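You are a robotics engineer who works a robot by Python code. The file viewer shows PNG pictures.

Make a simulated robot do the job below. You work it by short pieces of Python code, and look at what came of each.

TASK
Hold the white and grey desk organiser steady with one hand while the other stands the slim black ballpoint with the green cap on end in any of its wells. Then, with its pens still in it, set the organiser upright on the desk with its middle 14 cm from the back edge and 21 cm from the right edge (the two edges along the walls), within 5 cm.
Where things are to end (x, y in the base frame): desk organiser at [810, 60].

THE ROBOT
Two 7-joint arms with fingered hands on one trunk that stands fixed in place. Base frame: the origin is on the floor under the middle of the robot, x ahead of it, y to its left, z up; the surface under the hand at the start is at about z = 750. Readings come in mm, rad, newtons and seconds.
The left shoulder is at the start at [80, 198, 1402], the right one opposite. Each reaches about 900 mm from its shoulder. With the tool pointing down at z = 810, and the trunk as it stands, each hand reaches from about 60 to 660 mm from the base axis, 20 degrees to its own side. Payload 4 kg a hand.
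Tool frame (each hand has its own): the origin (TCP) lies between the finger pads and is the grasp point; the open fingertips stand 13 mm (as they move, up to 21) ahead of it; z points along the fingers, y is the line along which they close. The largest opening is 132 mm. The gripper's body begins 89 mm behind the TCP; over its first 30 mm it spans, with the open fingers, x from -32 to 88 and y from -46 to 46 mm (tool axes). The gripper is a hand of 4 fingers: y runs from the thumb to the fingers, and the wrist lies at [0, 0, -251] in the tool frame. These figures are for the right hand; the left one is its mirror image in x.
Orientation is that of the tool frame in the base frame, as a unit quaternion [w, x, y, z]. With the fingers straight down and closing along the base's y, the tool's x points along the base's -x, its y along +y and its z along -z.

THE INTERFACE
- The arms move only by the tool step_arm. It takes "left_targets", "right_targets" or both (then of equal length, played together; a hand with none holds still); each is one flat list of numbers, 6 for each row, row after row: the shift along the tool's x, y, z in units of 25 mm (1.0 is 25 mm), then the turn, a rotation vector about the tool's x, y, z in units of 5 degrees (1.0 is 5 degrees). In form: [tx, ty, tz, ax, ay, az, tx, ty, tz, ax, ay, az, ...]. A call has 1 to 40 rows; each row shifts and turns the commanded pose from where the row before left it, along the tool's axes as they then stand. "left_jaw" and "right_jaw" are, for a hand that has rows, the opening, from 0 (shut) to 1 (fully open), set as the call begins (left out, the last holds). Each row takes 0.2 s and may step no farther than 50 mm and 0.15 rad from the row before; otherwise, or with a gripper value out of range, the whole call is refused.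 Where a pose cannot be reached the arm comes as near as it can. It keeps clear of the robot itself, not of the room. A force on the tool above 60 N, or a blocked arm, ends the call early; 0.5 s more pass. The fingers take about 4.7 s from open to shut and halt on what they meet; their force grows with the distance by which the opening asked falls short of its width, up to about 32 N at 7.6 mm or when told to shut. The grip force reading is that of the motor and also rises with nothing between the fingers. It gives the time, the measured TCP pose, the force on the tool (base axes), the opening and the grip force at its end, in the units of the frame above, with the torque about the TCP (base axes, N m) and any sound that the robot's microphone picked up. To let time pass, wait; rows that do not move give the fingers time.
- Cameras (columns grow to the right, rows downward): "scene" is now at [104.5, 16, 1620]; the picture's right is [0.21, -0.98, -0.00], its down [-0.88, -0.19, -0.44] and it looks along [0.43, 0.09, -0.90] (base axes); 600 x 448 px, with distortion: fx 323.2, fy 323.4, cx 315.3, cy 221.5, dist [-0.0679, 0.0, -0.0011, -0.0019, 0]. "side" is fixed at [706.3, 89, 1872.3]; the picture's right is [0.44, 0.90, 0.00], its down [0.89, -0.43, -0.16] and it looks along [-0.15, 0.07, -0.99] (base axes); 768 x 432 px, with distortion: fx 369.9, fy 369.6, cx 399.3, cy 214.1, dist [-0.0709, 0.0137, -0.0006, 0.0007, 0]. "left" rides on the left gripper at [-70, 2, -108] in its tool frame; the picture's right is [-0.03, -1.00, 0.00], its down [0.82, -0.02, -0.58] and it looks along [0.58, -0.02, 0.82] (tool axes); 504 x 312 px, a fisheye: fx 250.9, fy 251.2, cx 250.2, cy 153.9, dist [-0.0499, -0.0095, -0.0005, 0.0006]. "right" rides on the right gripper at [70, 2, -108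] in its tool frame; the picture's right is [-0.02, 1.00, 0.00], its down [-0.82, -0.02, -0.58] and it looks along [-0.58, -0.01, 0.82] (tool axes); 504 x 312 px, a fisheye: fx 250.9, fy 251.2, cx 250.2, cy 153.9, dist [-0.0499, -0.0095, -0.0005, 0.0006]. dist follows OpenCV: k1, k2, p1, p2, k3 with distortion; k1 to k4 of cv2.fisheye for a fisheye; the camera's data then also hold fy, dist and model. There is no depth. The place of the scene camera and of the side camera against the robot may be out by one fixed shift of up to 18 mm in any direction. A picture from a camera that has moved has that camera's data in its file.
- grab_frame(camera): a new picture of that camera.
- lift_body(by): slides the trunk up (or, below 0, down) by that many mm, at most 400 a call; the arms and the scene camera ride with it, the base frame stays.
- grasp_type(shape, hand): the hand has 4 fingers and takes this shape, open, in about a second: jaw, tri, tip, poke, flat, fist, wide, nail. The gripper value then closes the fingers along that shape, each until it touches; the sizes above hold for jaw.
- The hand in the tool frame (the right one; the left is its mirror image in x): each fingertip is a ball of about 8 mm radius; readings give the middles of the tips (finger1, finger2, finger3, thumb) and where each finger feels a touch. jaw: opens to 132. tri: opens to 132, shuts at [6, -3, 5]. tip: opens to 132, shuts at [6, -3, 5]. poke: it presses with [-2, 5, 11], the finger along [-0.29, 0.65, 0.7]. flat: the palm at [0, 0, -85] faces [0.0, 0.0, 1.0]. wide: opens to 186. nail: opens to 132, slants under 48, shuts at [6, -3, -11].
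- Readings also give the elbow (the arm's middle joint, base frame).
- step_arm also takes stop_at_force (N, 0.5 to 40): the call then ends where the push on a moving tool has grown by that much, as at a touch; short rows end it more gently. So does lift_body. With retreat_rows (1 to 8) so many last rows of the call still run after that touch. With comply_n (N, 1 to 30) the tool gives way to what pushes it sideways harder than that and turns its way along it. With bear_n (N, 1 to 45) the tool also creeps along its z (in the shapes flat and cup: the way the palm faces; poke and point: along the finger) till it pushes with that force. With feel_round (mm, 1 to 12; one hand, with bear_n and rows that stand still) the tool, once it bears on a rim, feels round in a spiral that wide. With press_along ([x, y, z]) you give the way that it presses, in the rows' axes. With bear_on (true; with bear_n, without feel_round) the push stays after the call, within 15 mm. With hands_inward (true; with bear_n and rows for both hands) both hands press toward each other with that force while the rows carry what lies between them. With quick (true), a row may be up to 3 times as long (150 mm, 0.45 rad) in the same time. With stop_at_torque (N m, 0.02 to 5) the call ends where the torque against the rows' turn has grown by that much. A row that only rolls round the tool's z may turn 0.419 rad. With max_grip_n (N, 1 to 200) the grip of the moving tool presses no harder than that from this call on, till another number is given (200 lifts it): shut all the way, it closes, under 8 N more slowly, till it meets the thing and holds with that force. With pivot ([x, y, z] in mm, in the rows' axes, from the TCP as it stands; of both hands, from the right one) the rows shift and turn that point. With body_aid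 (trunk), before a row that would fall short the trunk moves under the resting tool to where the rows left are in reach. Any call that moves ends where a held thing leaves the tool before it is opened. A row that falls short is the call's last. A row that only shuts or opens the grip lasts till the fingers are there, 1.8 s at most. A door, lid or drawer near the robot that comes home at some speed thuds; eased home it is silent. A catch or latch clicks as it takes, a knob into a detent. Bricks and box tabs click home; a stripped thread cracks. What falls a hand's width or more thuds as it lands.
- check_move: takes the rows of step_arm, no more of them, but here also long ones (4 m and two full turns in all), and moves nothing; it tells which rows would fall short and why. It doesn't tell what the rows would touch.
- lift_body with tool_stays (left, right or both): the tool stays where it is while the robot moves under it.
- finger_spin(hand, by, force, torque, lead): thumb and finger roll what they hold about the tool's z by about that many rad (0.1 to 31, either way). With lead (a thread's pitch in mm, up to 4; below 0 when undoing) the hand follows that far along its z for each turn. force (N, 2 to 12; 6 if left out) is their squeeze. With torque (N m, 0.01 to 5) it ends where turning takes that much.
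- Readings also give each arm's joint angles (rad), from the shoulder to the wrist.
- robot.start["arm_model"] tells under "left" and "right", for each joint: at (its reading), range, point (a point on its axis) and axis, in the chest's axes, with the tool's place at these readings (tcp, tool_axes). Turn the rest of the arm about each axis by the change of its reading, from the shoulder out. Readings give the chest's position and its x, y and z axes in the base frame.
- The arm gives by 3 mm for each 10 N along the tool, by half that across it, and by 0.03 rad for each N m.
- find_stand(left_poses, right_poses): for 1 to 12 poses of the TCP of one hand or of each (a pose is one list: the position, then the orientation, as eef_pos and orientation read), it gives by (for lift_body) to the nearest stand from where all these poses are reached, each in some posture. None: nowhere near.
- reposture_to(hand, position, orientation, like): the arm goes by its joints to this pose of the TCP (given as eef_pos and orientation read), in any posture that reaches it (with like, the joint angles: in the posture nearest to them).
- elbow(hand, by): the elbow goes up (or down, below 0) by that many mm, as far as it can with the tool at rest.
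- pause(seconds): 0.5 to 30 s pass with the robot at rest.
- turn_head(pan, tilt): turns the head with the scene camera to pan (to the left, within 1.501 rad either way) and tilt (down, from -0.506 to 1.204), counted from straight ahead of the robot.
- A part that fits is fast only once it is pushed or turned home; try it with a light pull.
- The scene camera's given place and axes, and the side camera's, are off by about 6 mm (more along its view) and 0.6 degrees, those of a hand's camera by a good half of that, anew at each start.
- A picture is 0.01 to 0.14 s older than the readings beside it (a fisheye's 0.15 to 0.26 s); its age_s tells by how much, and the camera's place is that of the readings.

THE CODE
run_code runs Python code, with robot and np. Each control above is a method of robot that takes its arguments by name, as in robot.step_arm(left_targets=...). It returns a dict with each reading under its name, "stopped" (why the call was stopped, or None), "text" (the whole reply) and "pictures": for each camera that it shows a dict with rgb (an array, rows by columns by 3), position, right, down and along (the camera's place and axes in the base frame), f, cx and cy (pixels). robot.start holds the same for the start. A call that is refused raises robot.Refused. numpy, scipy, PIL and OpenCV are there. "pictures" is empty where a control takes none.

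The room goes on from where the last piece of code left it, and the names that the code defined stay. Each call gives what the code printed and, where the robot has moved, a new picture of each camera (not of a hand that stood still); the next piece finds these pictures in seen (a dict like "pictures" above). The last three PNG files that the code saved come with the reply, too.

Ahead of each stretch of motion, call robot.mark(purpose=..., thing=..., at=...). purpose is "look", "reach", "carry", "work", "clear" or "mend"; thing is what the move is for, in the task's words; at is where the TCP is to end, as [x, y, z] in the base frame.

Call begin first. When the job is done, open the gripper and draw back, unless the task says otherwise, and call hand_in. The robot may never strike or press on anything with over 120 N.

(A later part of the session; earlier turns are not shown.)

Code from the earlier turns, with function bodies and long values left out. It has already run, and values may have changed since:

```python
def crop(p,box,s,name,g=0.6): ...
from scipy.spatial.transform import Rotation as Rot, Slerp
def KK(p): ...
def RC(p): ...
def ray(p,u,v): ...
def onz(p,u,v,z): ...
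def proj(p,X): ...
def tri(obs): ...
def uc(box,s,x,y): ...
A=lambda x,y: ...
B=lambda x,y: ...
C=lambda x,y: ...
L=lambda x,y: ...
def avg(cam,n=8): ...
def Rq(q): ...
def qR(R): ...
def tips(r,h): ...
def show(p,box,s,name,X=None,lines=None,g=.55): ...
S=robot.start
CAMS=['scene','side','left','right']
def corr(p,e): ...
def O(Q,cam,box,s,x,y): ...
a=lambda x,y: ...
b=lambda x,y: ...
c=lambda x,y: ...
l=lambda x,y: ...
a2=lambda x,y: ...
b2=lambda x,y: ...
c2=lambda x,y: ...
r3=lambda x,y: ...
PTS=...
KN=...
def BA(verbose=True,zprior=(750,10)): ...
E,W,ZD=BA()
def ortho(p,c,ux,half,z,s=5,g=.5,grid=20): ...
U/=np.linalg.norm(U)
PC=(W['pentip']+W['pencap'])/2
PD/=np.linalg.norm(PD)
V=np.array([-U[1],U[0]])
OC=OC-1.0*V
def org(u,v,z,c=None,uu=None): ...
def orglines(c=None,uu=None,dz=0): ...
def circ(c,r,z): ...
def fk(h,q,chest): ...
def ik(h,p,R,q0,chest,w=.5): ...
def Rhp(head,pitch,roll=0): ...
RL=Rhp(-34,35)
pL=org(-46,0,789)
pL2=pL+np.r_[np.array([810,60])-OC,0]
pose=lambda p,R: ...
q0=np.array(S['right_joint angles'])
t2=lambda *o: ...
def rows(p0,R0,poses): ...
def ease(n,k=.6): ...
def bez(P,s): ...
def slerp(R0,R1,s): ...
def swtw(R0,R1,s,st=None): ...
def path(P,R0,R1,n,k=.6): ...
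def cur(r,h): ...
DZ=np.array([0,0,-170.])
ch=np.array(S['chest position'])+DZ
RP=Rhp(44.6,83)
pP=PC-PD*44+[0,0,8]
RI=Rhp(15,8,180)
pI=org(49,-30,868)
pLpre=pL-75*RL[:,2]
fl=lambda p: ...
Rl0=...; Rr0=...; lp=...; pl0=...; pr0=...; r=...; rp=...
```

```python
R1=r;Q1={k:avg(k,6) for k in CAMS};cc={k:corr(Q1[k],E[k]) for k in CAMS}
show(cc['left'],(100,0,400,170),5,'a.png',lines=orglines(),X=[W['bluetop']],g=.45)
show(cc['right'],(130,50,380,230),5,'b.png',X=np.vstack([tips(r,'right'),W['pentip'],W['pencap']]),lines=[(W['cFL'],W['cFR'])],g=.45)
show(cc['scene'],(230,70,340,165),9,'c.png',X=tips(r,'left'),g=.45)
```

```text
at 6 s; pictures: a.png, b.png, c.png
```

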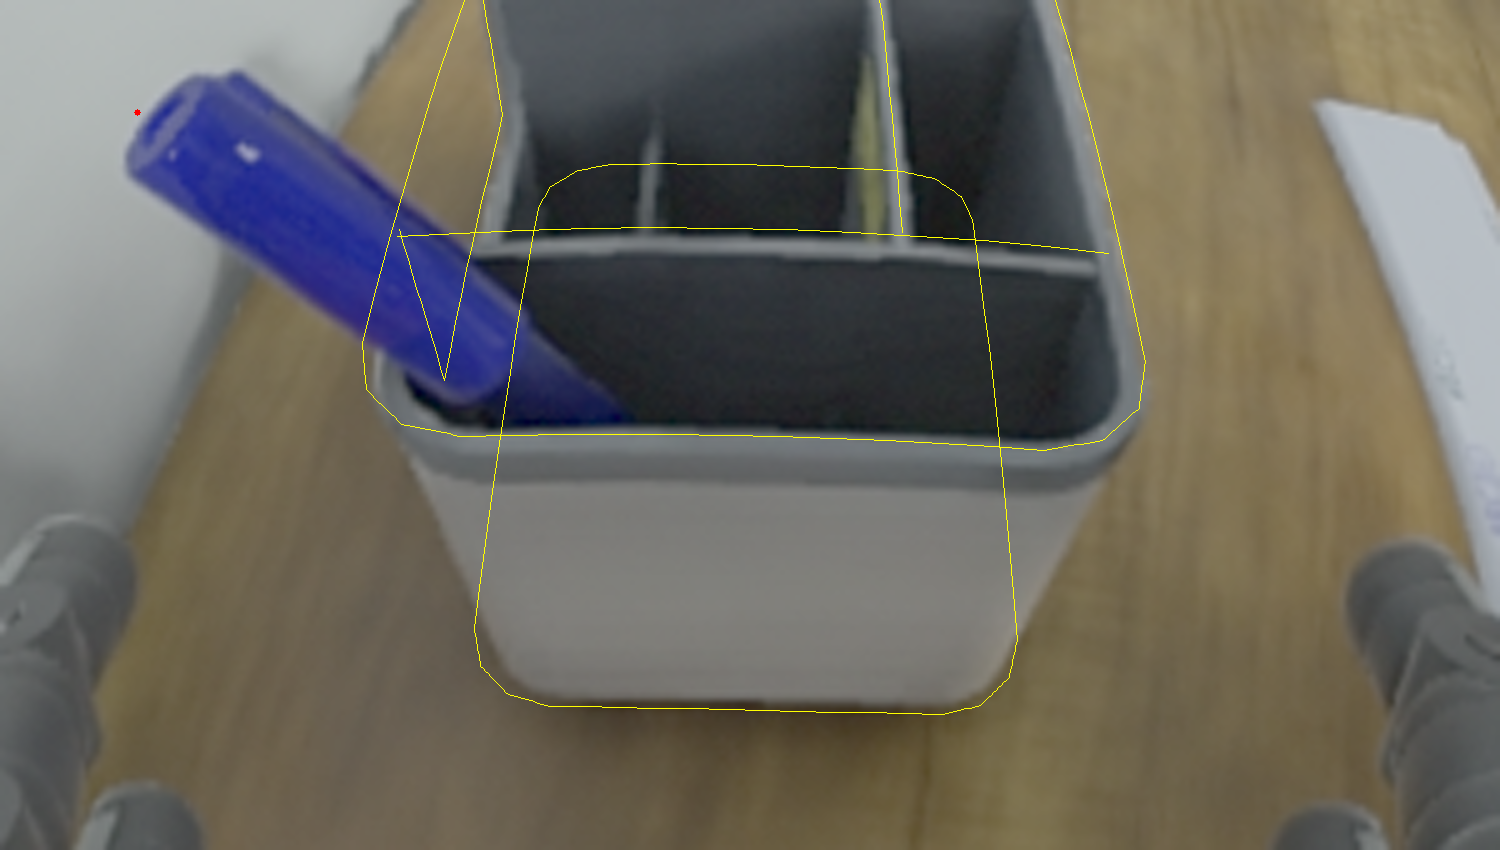

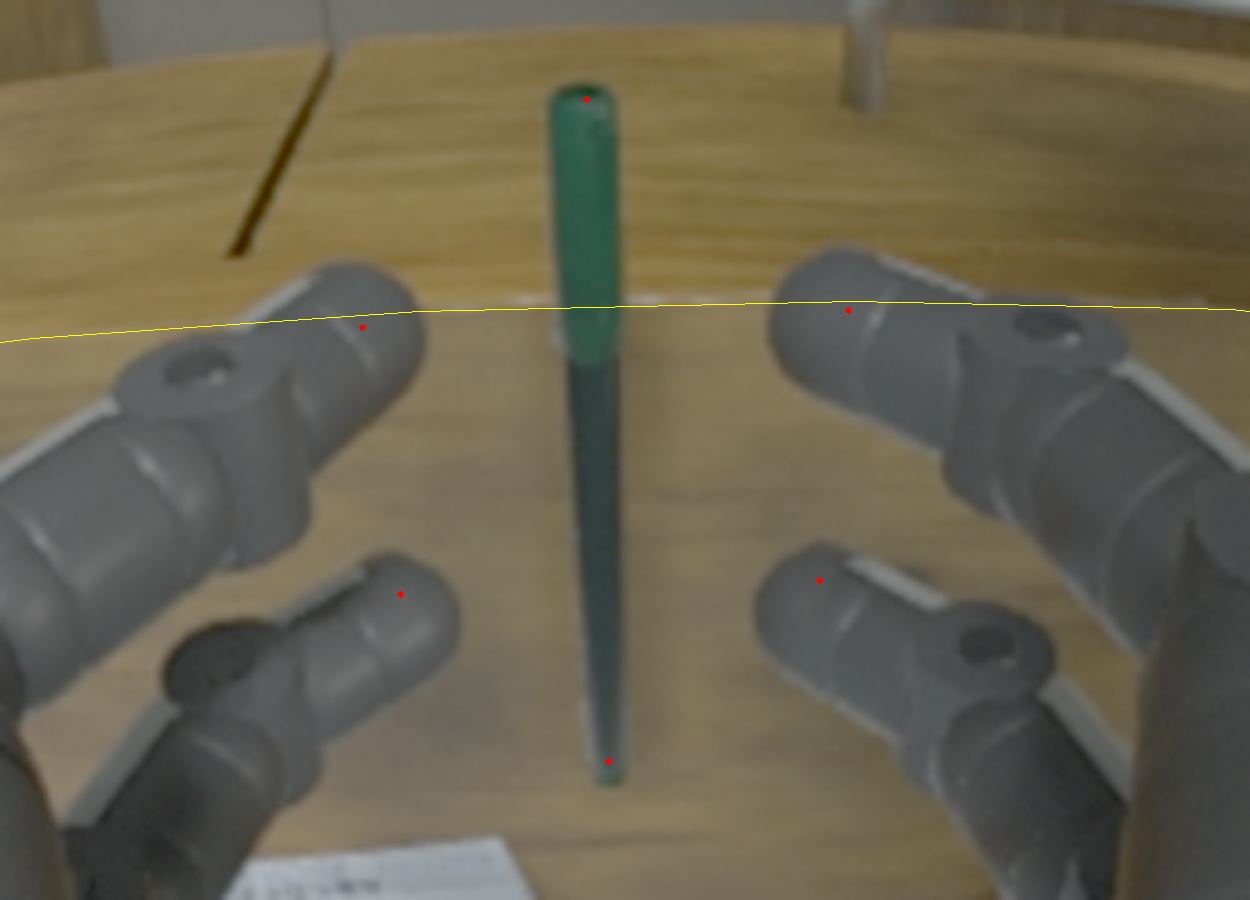

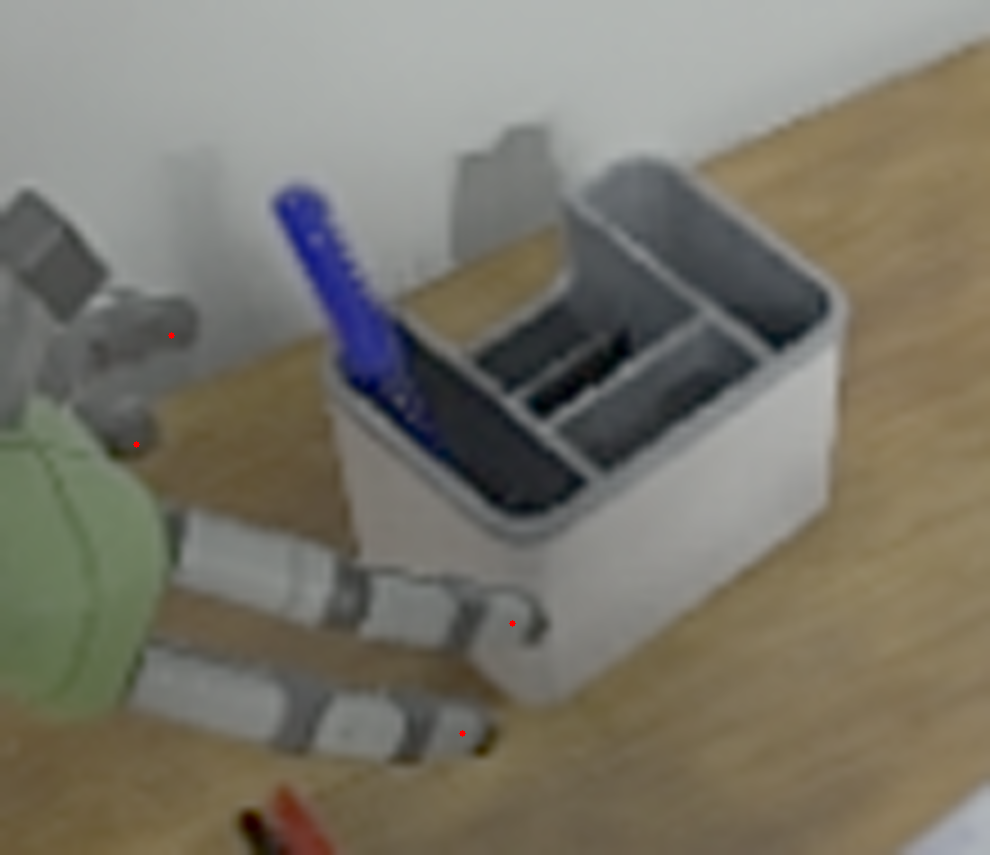

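```python
l1=lambda x,y:O(Q1,'left',(100,0),5,x,y);s1=lambda x,y:O(Q1,'scene',(230,70),9,x,y);r1=lambda x,y:O(Q1,'right',(130,50),5,x,y)
for n,o in[('oA',l1(1110,270)),('oE',l1(902,250)),('bluetop',l1(165,125)),('r4',l1(1313,100)),('oA',s1(598,482)),('oB',s1(775,358)),('oC',s1(565,203)),('oE',s1(547,428)),('oF',s1(706,312)),('bluetop',s1(297,197)),('pencap',r1(581,92)),('pentip',r1(610,780))]: PTS[n][0].append(o)
PTS['oC'][0].pop(2)
TR=tips(R1,'right')
KN+=[(r1(347,338),TR[3]),(r1(848,325),TR[0]),(r1(393,620),TR[2]),(r1(822,610),TR[1])]
E,W,ZD=BA()
for n in['oA','oB','oC','oD','oE','oF','bluetop']: print(n,(W[n][:2]-OC)@U,(W[n][:2]-OC)@V,W[n][2])
cc={k:corr(Q1[k],E[k]) for k in CAMS}
for x,y,z in[(760,445,830),(1143,370,830),(376,350,830),(760,700,750),(1020,630,750),(495,630,750)]:
    X=onz(cc['left'],*uc((100,0),5,x,y),z);print((X[:2]-OC)@U,(X[:2]-OC)@V)
p,R=cur(R1,'right')
for x,y in[(551,130),(617,130),(560,290),(621,290),(570,400),(619,400),(590,700),(623,700)]:
    X=onz(cc['right'],*uc((130,50),5,x,y),754.5);print((X-p)@R,(X-PC)@PD)
```

```text
cost 33.00202569540893 216 zdesk 750.04270315804
{'scene': [5.86, 4.94, -23.33, -0.53, 0.54, -0.48], 'side': [-10.06, -1.02, -3.14, -0.26, 0.11, 0.27], 'left': [0.58, -3.8, -0.34, -0.27, 0.04, 0.2], 'right': [-0.08, -2.36, -0.56, 0.03, 0.14, 0.12]}
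cBR [1053.37    8.94  749.66] [[-0.5, -0.2], [-1.3, -0.0], [0.4, 1.3]]
cFR [ 716.48 -325.57  750.02] [[0.1, -0.0], [-0.1, 0.1]]
cFL [206.9  182.85 749.83] [[-0.4, -0.1], [-0.2, 0.0], [0.4, 0.1]]
r1 [563.33  92.62 751.94] [[0.1, -0.0], [-0.0, 0.2], [0.4, -0.3]]
r2 [534.13  48.6  751.8 ] [[0.1, -0.3], [-0.1, -0.1], [0.2, -0.2]]
r3 [686.1  -51.63 751.94] [[0.2, -0.1], [-0.1, 0.1], [0.4, -0.1]]
r4 [716.03  -8.4  752.01] [[-0.2, -0.1], [0.3, 0.3], [-0.1, 0.5], [1.1, 0.5]]
knot1 [422.49  49.84 750.14] [[0.1, -0.0], [0.2, 0.3], [-0.3, 0.7]]
knot2 [377.3  208.53 750.01] [[-0.1, -0.1], [-0.0, 0.3], [-0.0, 0.4]]
pentip [496.09  45.7  755.63] [[-0.4, -0.1], [0.3, 0.4], [-0.0, 0.3], [-0.1, -1.1]]
pencap [394.49 -55.77 754.19] [[0.7, 0.5], [-0.1, -0.1], [-0.6, -0.5], [0.0, 0.3]]
white [409.12 172.47 757.67] [[-0.1, 0.1], [-0.0, -0.2], [0.1, -0.4]]
bluetop [692.96 271.29 874.97] [[-0.0, 0.4], [-1.0, 0.5], [0.0, 0.4], [-0.2, -0.1], [-0.7, 0.1]]
blue2 [ 640.35 -104.68  754.26] [[-0.3, -0.1], [-0.1, 0.0], [-0.2, 0.0]]
oA [646.92 171.1  831.76] [[-0.0, -0.6], [0.1, -0.6], [-0.1, -0.9], [-0.3, -0.2], [0.5, 0.4]]
oB [705.41 133.17 832.36] [[0.4, -0.2], [0.7, -0.3], [-0.2, -0.4], [0.2, -0.0]]
oC [755.96 209.89 829.4 ] [[0.1, 0.2], [0.1, -0.0], [-0.0, -0.1]]
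oD [700.16 247.94 829.31] [[-0.0, -0.0], [-0.0, 0.0]]
oE [664.63 192.71 829.85] [[-0.1, 0.5], [0.1, -0.0], [-0.3, -0.1], [-0.1, -0.6], [-0.3, 0.4]]
oF [718.3  157.14 831.12] [[0.6, -0.2], [0.3, -0.6], [-0.1, 0.5], [0.0, 0.4]]
[[-0.4, -0.1], [-0.2, -0.7], [0.3, -0.8], [0.6, 0.0], [0.7, -0.2], [0.6, -0.5], [-0.4, -0.1], [-0.6, 0.5], [-0.7, 0.0], [1.4, 1.6], [1.7, -0.1], [-0.2, 0.8], [-0.0, 0.4], [-0.9, 1.3], [-2.0, 0.9], [0.3, 3.3], [0.4, 2.0], [1.9, -0.3], [-0.1, -1.1], [0.5, -3.1], [-0.8, -3.8]]
oA -36.36909075754259 -46.86884073590172 831.7648405467305
oB 33.33455619107516 -45.64129862869064 832.3605468958139
oC 32.38869309544986 46.22830624345423 829.4010158342195
oD -35.14322971621683 46.613428633072424 829.3141753024104
oE -33.74963965537981 -19.04810245639297 829.8525291559688
oF 30.628184420658194 -18.55907643568275 831.1152549386732
bluetop -54.16134272062045 61.95348165007421 874.9710467147967
-67.50430634825203 -0.6257683463844899
-52.38948946914674 -49.502234569678116
-51.97453681724771 48.355616539818854
-66.37406527887374 -2.486882668517224
-51.26949736581383 -49.77771872958398
-53.45289773652098 45.51410478395378
[24.1  -5.85 50.3 ] -67.68659828913955
[23.84  2.83 50.32] -67.43503062737047
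[-0.94 -5.7  53.44] -42.456010728043935
[-1.18  2.96 53.46] -42.21948071715599
[-20.43  -5.04  55.89] -22.811577997639606
[-20.63   2.37  55.9 ] -22.61282699245116
[-90.72  -4.16  64.71] 48.030297812542166
[-90.9    2.12  64.72] 48.2102847296739
at 6 s; pictures: none, as the robot has not moved
```

```python
def brief(r,h):
    print(r['stopped'],'t',r['time_s'],{k:v for k,v in r.items() if k.startswith(h+'_')})
    ex=[l for l in r['text'].split('\n') if not l.startswith(('left','right','chest','head','trunk','time'))]
    if ex: print(ex)
RL=Rhp(-34,30);pL=org(-49.5,-0.5,788.5)
robot.mark(purpose='reach',thing='white and grey desk organiser',at=fl(pL))
p,R=cur(r,'left')
r=robot.step_arm(left_targets=rows(p,R,path([p,pL-35*RL[:,2],pL],R,RL,7)));brief(r,'left')
print([( round((t[:2]-OC)@U,1),round((t[:2]-OC)@V,1),round(t[2],1)) for t in tips(r,'left')])
if not r['stopped'] and np.linalg.norm(r['left_force'])<2.5 and np.linalg.norm(cur(r,'left')[0]-pL)<3:
    r=robot.step_arm(left_targets=[0.]*6*9,left_jaw=0.0,max_grip_n=22);brief(r,'left')
    print([( round((t[:2]-OC)@U,1),round((t[:2]-OC)@V,1),round(t[2],1)) for t in tips(r,'left')])
```

```text
None t 8.4 {'left_eef_pos': [662.2, 213.9, 789.7], 'left_orientation': [0.476, 0.256, 0.829, -0.146], 'left_force': [1.1, -0.1, 0.1], 'left_moment': [0.03, 0.03, -0.01], 'left_finger_gap': 131.8, 'left_finger_force': 0.1, 'left_shape': 'jaw', 'left_fingertips': [[-17.6, 74.6, 5.0], [18.0, 73.9, 5.3], [17.9, -73.8, 4.6], [-18.4, -73.5, 5.4]], 'left_joint angles': [0.332, -0.045, 0.649, 0.988, 1.269, -1.222, 0.712], 'left_elbow': [189.3, 237.4, 947.0]}
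[(np.float64(-34.0), np.float64(71.7), np.float64(802.5)), (np.float64(-51.7), np.float64(71.1), np.float64(771.6)), (np.float64(-53.1), np.float64(-76.6), np.float64(771.8)), (np.float64(-34.1), np.float64(-76.4), np.float64(802.7))]
at 8 s; pictures: scene, left, side
```

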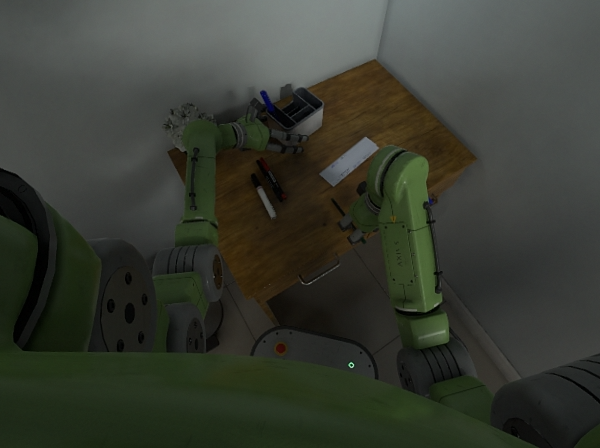

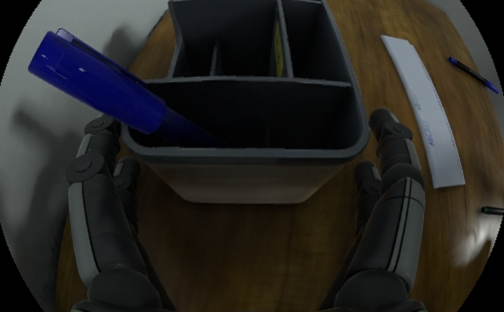

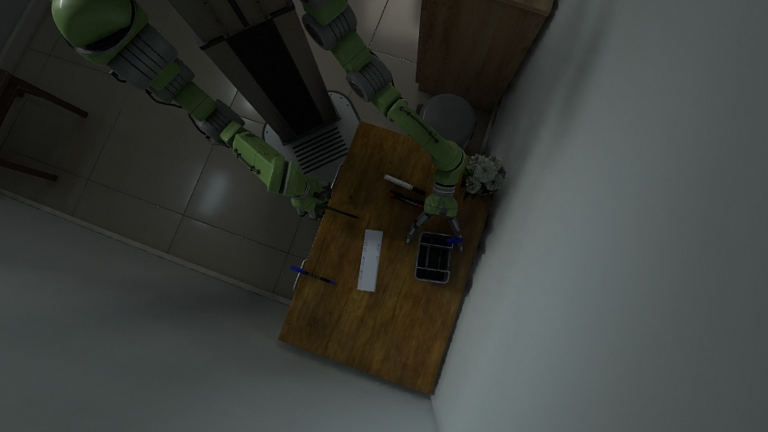

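```python
R2=r;Q2={k:avg(k,8) for k in ['left','side','scene']};cc={k:corr(Q2[k],E[k]) for k in Q2}
show(cc['left'],(20,0,440,260),4,'a.png',lines=orglines(OC-U*1,dz=-1.5),X=np.vstack([W['bluetop'],tips(r,'left')]),g=.35)
show(cc['side'],(395,150,515,295),7,'b.png',X=tips(r,'left'),g=.4)
```

```text
at 8 s; pictures: a.png, b.png
```

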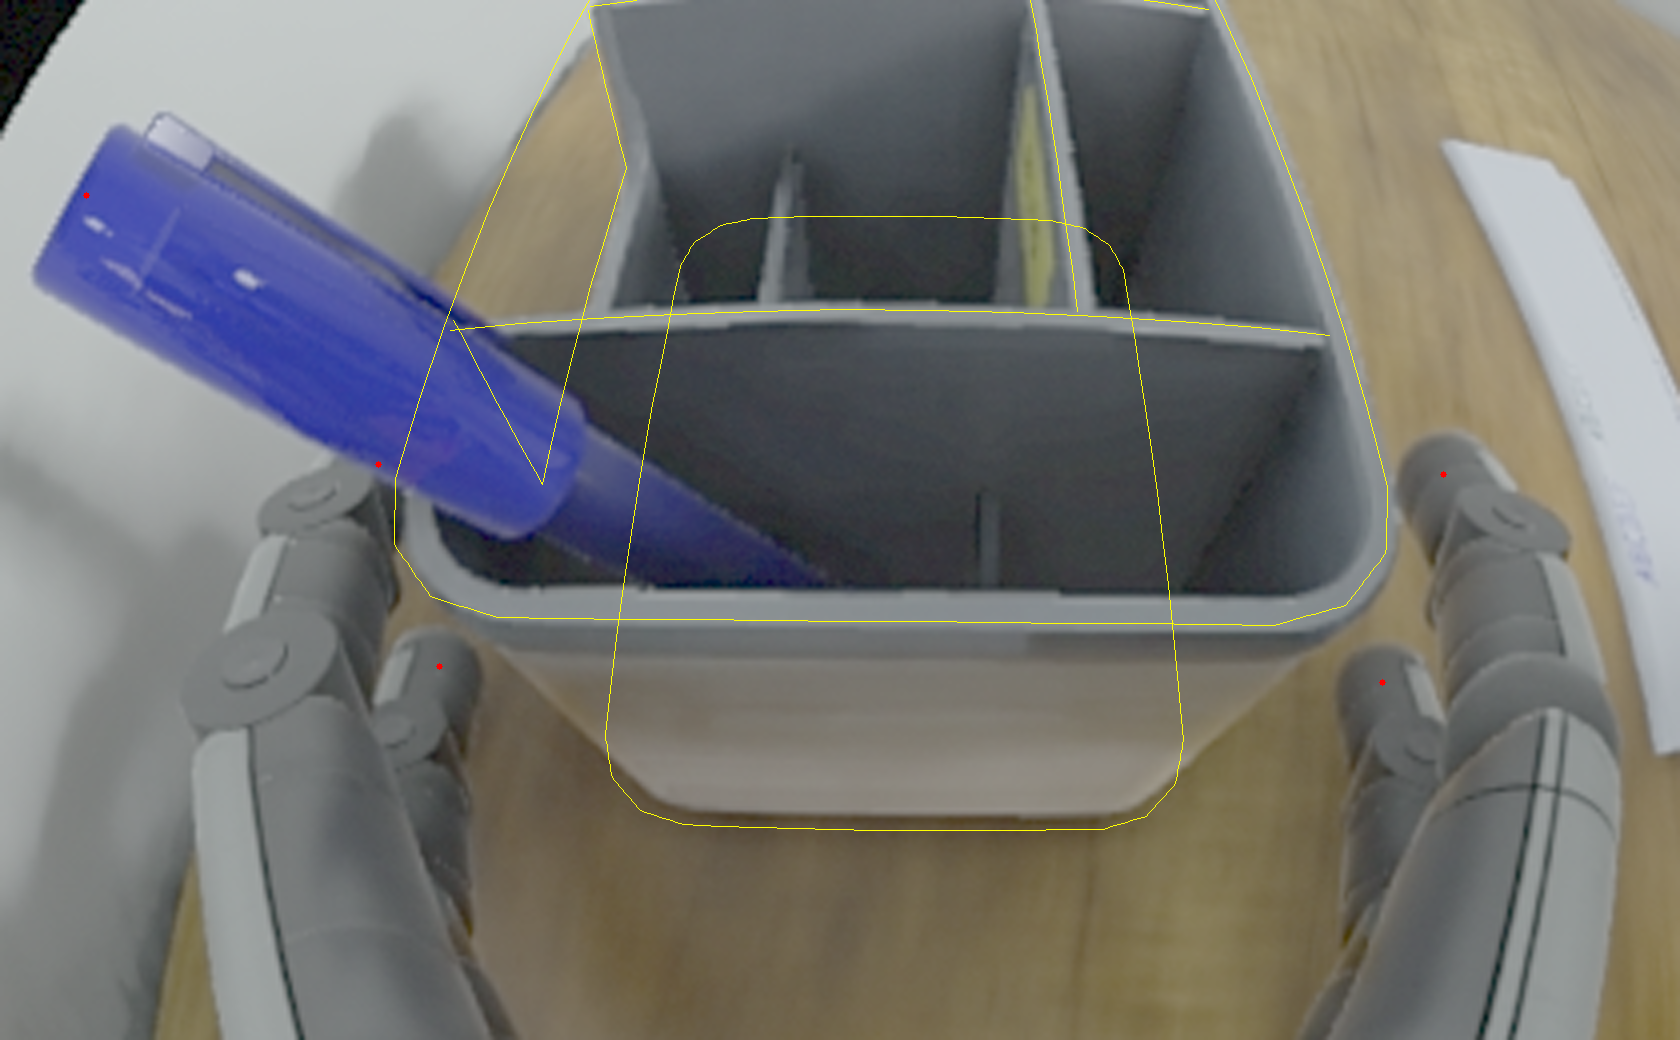

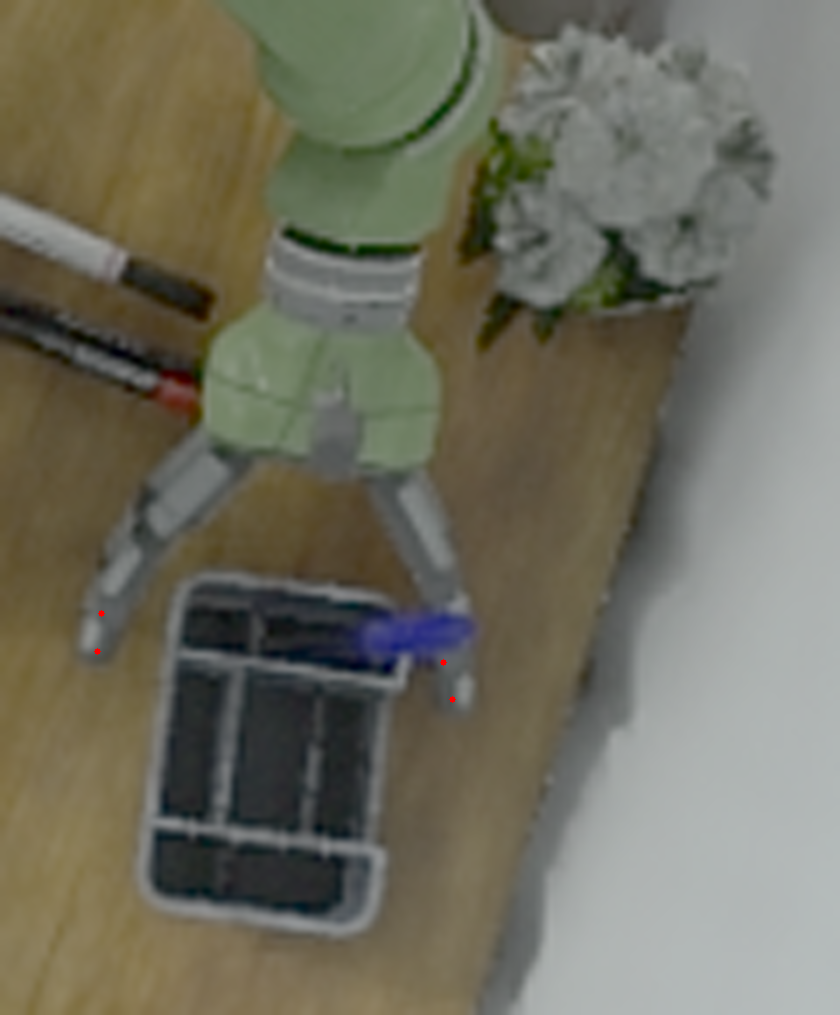

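```python
def uvz(X): X=np.atleast_2d(X);return np.c_[(X[:,:2]-OC)@U,(X[:,:2]-OC)@V,X[:,2]]
def onu(p,x,y,u):
    o,d=ray(p,x,y);return o+d*(u-(o[:2]-OC)@U)/(d[:2]@U)
print('low divider',uvz(onu(cc['left'],*uc((20,0),4,987,490),-36)),'notch',uvz(onu(cc['left'],*uc((20,0),4,642,160),26)),'mid div',uvz(onu(cc['left'],*uc((20,0),4,790,152),32)))
p,R=cur(r,'left');pL=org(-50.3,-0.3,788.7)
r=robot.step_arm(left_targets=rows(p,R,[(pL,R)]*9),left_jaw=0.0,max_grip_n=22);brief(r,'left');print(uvz(tips(r,'left')))
```

```text
low divider [[-36.   -12.22 796.66]] notch [[ 26.    42.64 801.98]] mid div [[ 32.    18.62 797.02]]
None t 10.6 {'left_eef_pos': [661.0, 218.3, 787.3], 'left_orientation': [0.476, 0.256, 0.829, -0.145], 'left_force': [0.0, 0.3, -0.5], 'left_mean force': [-0.07, -0.13, 0.09], 'left_moment': [-0.02, 0.04, 0.02], 'left_finger_gap': 88.7, 'left_finger_force': 21.9, 'left_shape': 'jaw', 'left_fingertips': [[-17.6, 52.2, 5.1], [18.0, 50.7, 4.6], [18.0, -52.2, 4.7], [-18.3, -54.4, 5.4]], 'left_touch': [[-18.0, 46.9, 5.4], [17.7, 45.4, 6.7], [17.9, -47.4, 6.6], [-19.7, -47.7, 4.8]], 'left_joint angles': [0.34, -0.04, 0.646, 0.983, 1.276, -1.227, 0.705], 'left_elbow': [191.0, 237.4, 945.7]}
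[[-37.55  52.25 800.09]
 [-55.96  50.93 769.61]
 [-56.32 -51.97 769.22]
 [-37.4  -54.35 800.19]]
at 11 s; pictures: scene, left, side
```

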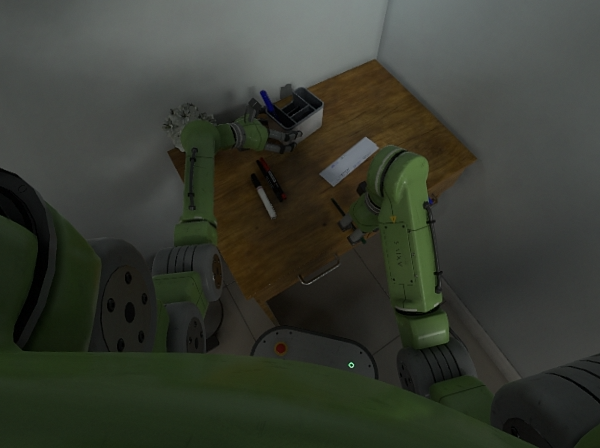

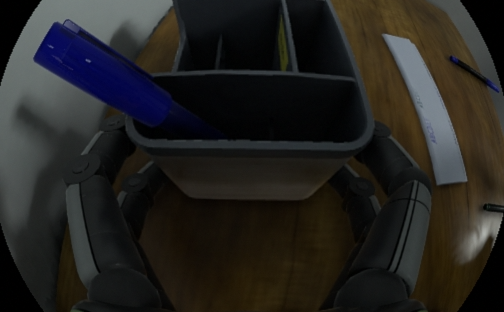

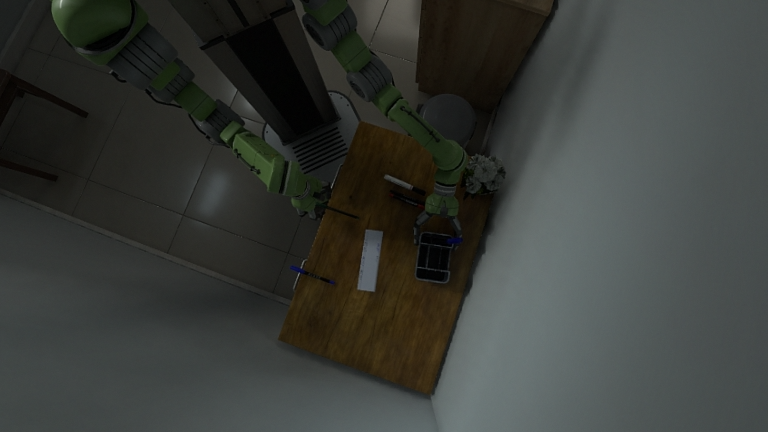

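```python
RLgrip=r
p,R=cur(R1,'right');print(p,r['right_eef_pos'])
PN=np.array([-PD[1],PD[0],0]);lat=(p+R@np.array([0,-1.5,52])-PC)@PN
pP=PC-PD*45+PN*lat;pP[2]=761
robot.mark(purpose='reach',thing='slim black ballpoint with the green cap',at=fl(pP))
pp=path([p,pP+[0,0,20],pP+[0,0,5]],R,R,9,.3)+[(pP+[0,0,z],R) for z in(3.5,2.4,1.6,.8,0,-.8,-1.6,-2.4)]
r=robot.step_arm(right_targets=rows(p,R,pp),right_jaw=0.18,stop_at_force=1.5);brief(r,'right');print(tips(r,'right'))
q=corr(r['pictures']['right'],E['right']);show(q,(130,40,380,240),5,'a.png',X=tips(r,'right'),g=.45);
```

```text
[409.4 -38.5 807.4] [409.7, -38.5, 807.3]
stopped in row 14 (right hand): the force on the tool changed by as much as was asked; the commanded pose now lies on the row's line, as far along as the tool got t 13.9 {'right_eef_pos': [413.9, -36.7, 762.9], 'right_orientation': [0.058, -0.379, 0.923, 0.023], 'right_force': [-0.2, 0.0, 1.2], 'right_moment': [0.0, 0.0, -0.03], 'right_finger_gap': 23.0, 'right_finger_force': 0.0, 'right_shape': 'jaw', 'right_fingertips': [[18.7, 20.7, 5.1], [-18.0, 20.4, 5.0], [-17.7, -19.9, 5.1], [17.7, -19.8, 5.8]], 'right_joint angles': [-0.421, -0.298, 0.665, 1.604, 2.309, 2.353, 0.349], 'right_elbow': [120.7, -180.8, 930.2]}
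["stopped in row 14 (right hand): the force on the tool changed by as much as was asked; the commanded pose now lies on the row's line, as far along as the tool got"]
[[386.61 -34.57 755.48]
 [412.72  -9.2  760.15]
 [440.83 -38.08 760.07]
 [415.84 -62.63 754.97]]
Traceback (most recent call last):
  File "code16", line 9, in <module>
    q=corr(r['pictures']['right'],E['right']);show(q,(130,40,380,240),5,'a.png',X=tips(r,'right'),g=.45);
           ~~~~~~~~~~~~~^^^^^^^^^
KeyError: 'right'
at 14 s; pictures: scene, right, side
```

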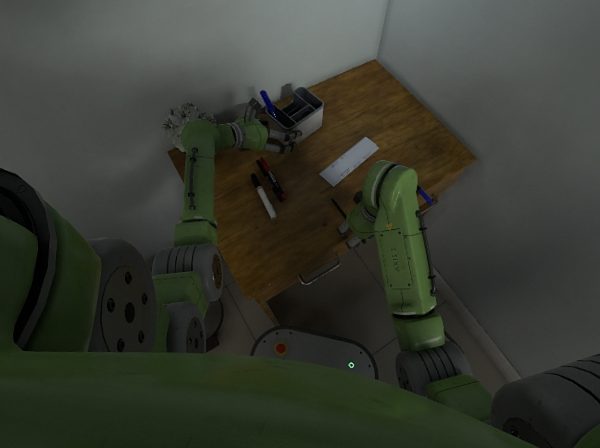

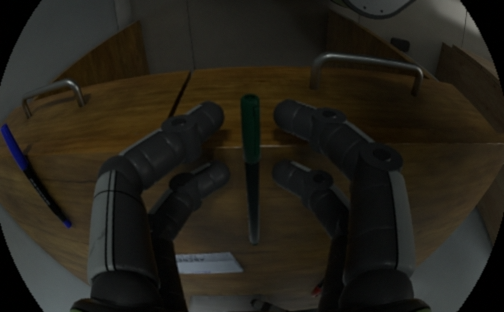

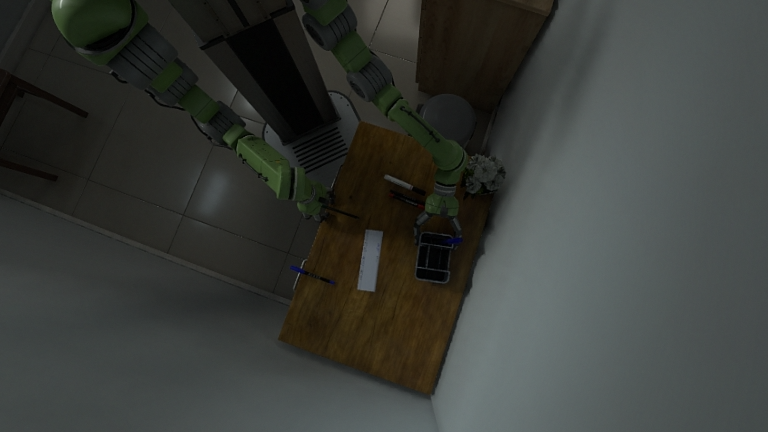

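```python
R3=r;Q3={k:avg(k,6) for k in ['right','scene']};cc={k:corr(Q3[k],E[k]) for k in Q3}
show(cc['right'],(150,70,350,260),6,'a.png',X=np.vstack([tips(r,'right'),W['pencap'],W['pentip']]),lines=[(W['cFL'],W['cFR'])],g=.45)
show(cc['scene'],(315,180,395,260),10,'b.png',X=np.vstack([tips(r,'right'),W['pencap'],W['pentip']]),g=.45);
```

```text
at 14 s; pictures: a.png, b.png
```

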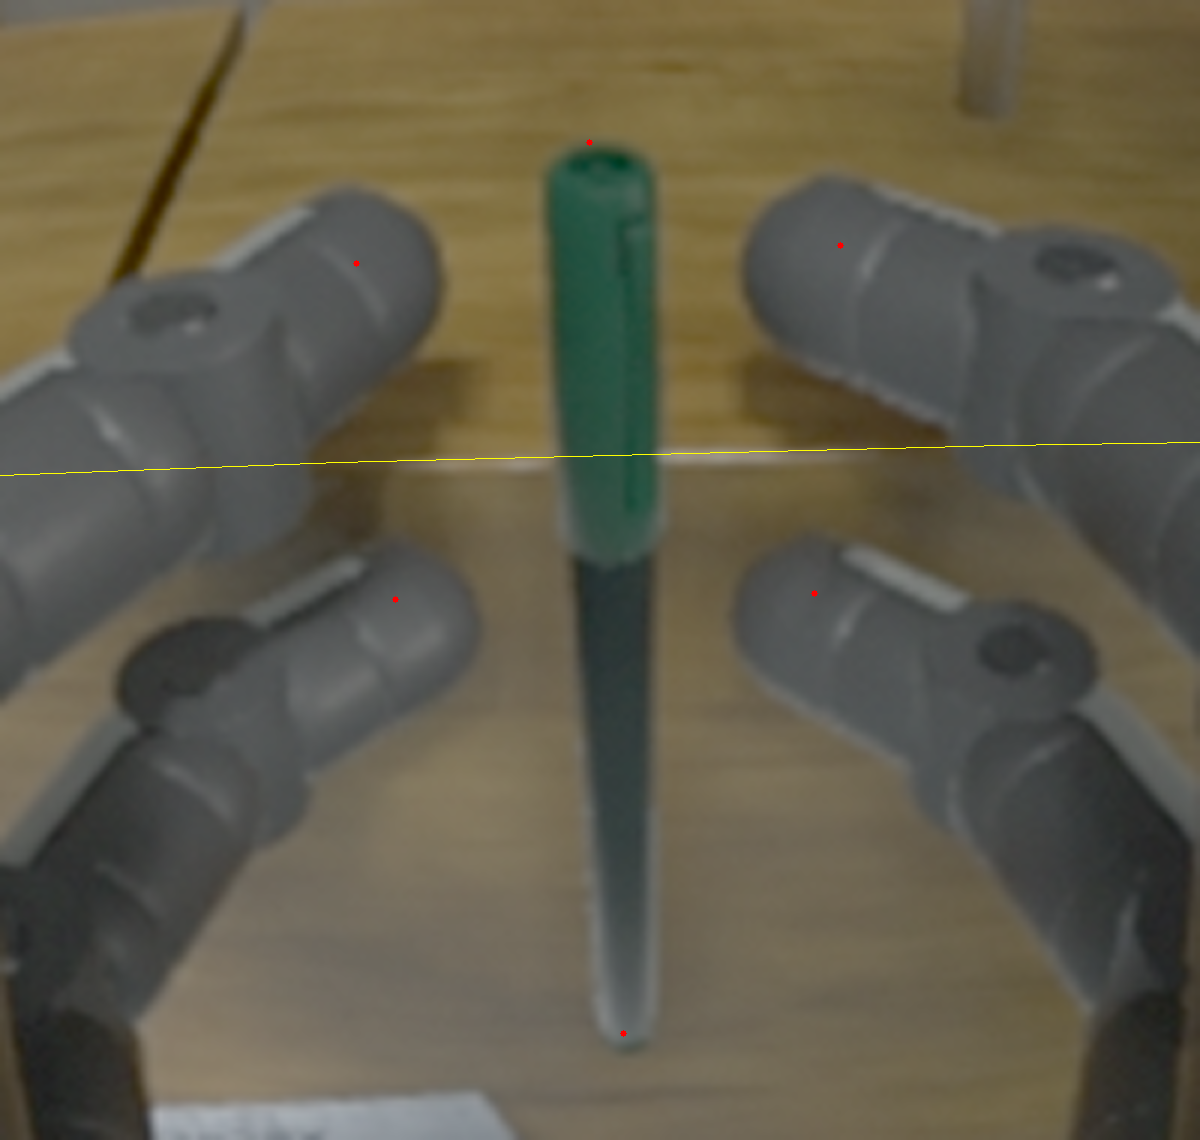

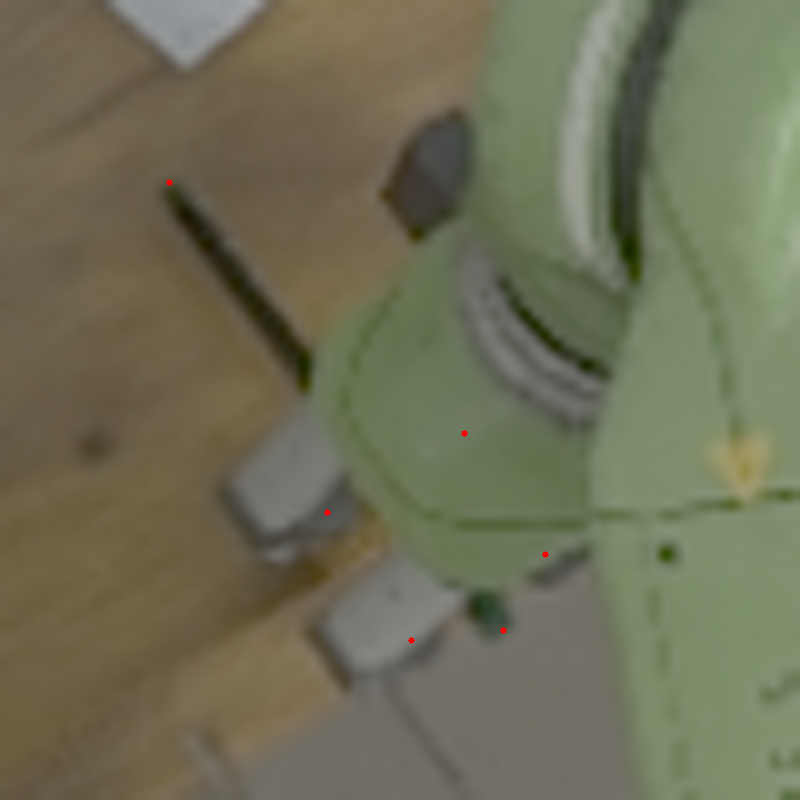

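```python
r=robot.step_arm(right_targets=[0.]*6*6,right_jaw=0.0,max_grip_n=10);brief(r,'right');print(r['left_finger_force'])
Q4={k:avg(k,4) for k in ['right']};cc={k:corr(Q4[k],E[k]) for k in Q4}
show(cc['right'],(150,70,350,260),6,'a.png',X=np.vstack([tips(r,'right'),W['pencap'],W['pentip']]),g=.45);
```

```text
None t 16.4 {'right_eef_pos': [414.6, -36.0, 764.0], 'right_orientation': [0.059, -0.38, 0.923, 0.023], 'right_force': [0.9, 0.7, 1.9], 'right_mean force': [0.07, 0.02, 0.85], 'right_moment': [0.09, -0.08, 0.02], 'right_finger_gap': 2.9, 'right_finger_force': 9.7, 'right_shape': 'jaw', 'right_fingertips': [[18.1, 11.2, 5.7], [-17.9, 7.4, 4.4], [-17.4, -5.2, 3.6], [17.9, -9.7, 5.6]], 'right_touch': [[16.9, 4.9, 5.4], [-18.4, 3.0, 8.6], [-18.0, -2.5, 8.3], [18.1, -3.3, 4.6]], 'right_joint angles': [-0.419, -0.3, 0.665, 1.607, 2.313, 2.351, 0.351], 'right_elbow': [122.4, -179.1, 930.3]}
21.8
at 16 s; pictures: scene, right, side, a.png
```

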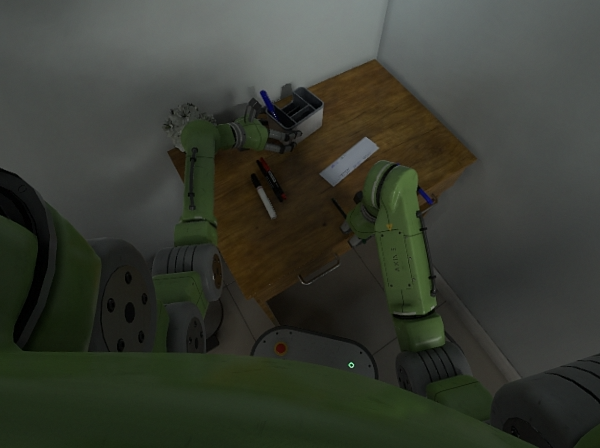

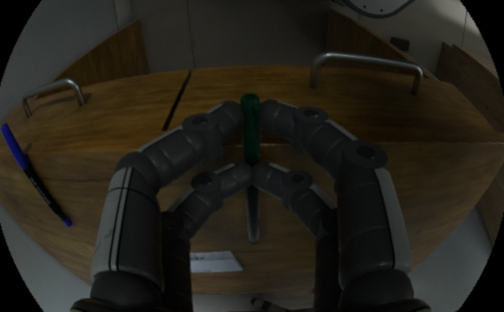

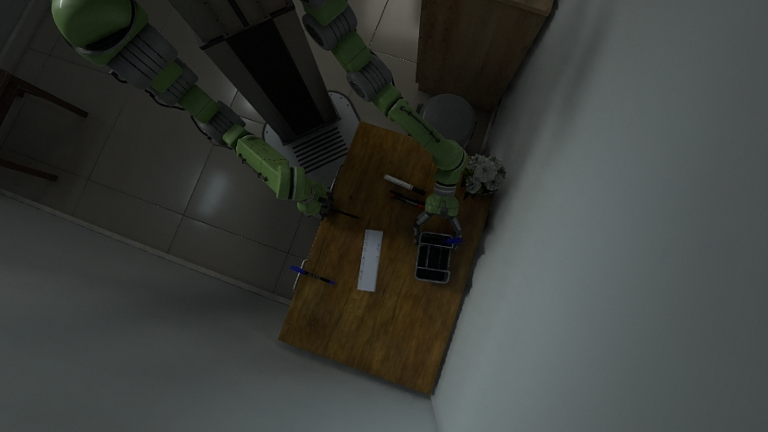

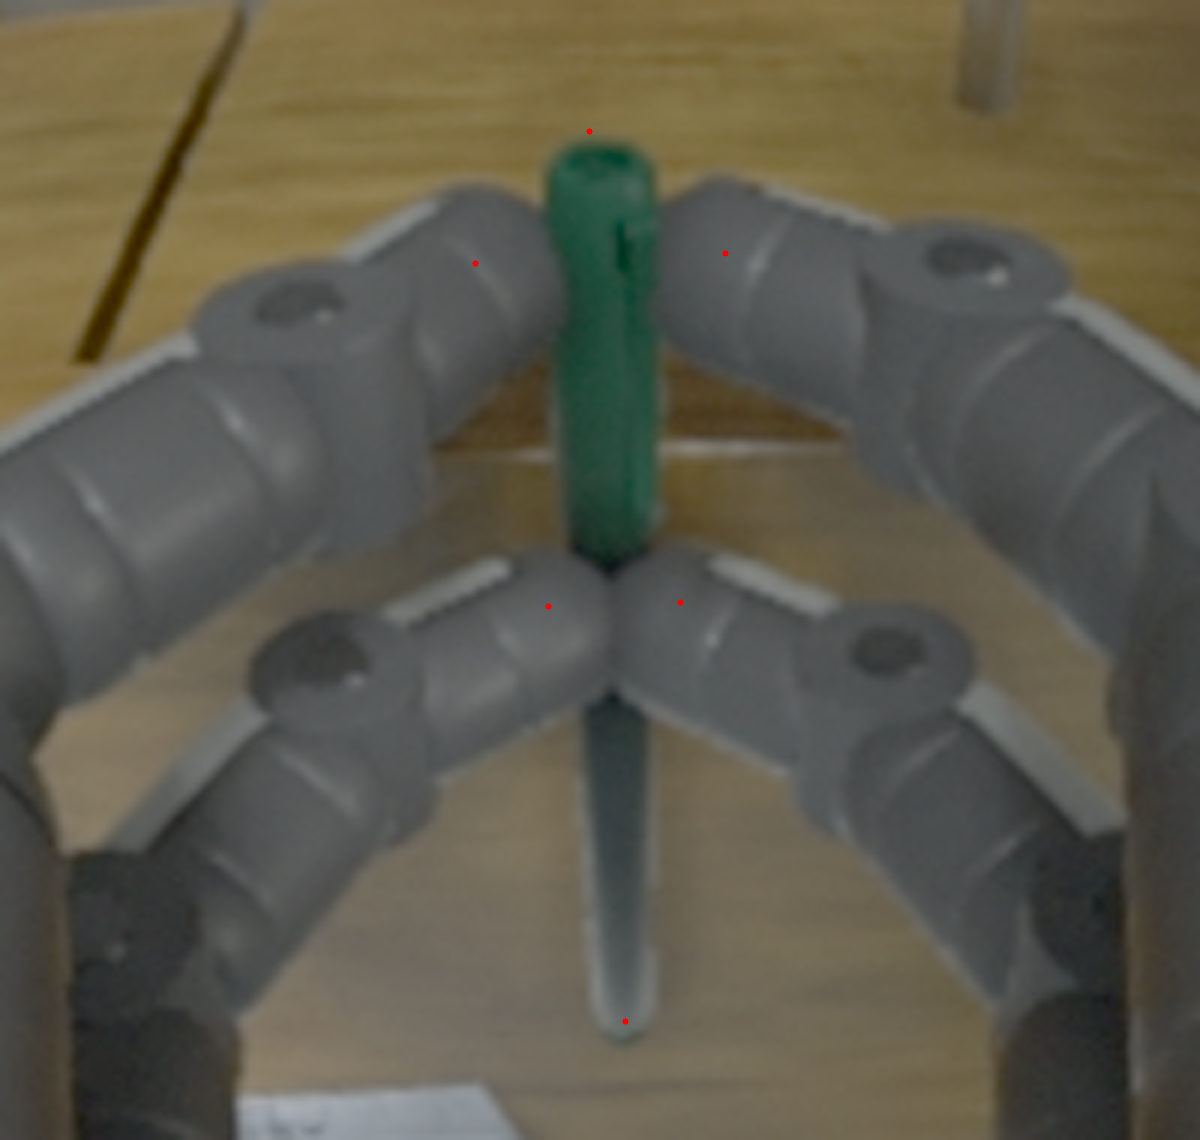

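```python
R4=r
robot.mark(purpose='carry',thing='slim black ballpoint with the green cap',at=fl(org(48,-29,868)))
p,R=cur(r,'right')
r=robot.step_arm(right_targets=rows(p,R,path([p,p+[0,0,25],p+PD*15+[0,0,50]],R,R,7)));brief(r,'right')
Q5={k:avg(k,4) for k in CAMS};cc={k:corr(Q5[k],E[k]) for k in Q5}
p4,Rr4=cur(R4,'right');penT=(np.array([W['pencap'],W['pentip']])-p4)@Rr4;print(penT)
p,R=cur(r,'right');X=np.vstack([tips(r,'right'),p+penT@R.T])
show(cc['right'],(150,70,350,260),5,'a.png',X=X,g=.45);show(cc['scene'],(305,160,405,260),8,'b.png',X=X,g=.45);show(cc['side'],(290,170,390,250),8,'c.png',X=X,g=.45);
```

```text
None t 18.0 {'right_eef_pos': [424.9, -25.4, 811.6], 'right_orientation': [0.059, -0.38, 0.923, 0.022], 'right_force': [0.5, 0.8, 0.3], 'right_moment': [-0.03, -0.02, -0.01], 'right_finger_gap': 2.7, 'right_finger_force': 10.1, 'right_shape': 'jaw', 'right_fingertips': [[18.0, 10.1, 5.1], [-17.7, 6.2, 3.8], [-17.5, -4.9, 4.4], [17.9, -9.7, 5.6]], 'right_touch': [[17.6, 4.9, 5.3], [-16.3, 4.1, 11.8], [-15.5, -3.2, 12.0], [17.6, -4.5, 4.4]], 'right_joint angles': [-0.438, -0.29, 0.833, 1.534, 2.15, 2.564, 0.213], 'right_elbow': [143.4, -168.0, 945.9]}
[[  29.21    0.13    6.17]
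 [-113.41    0.68   22.88]]
at 18 s; pictures: scene, right, side, a.png, b.png, c.png
```

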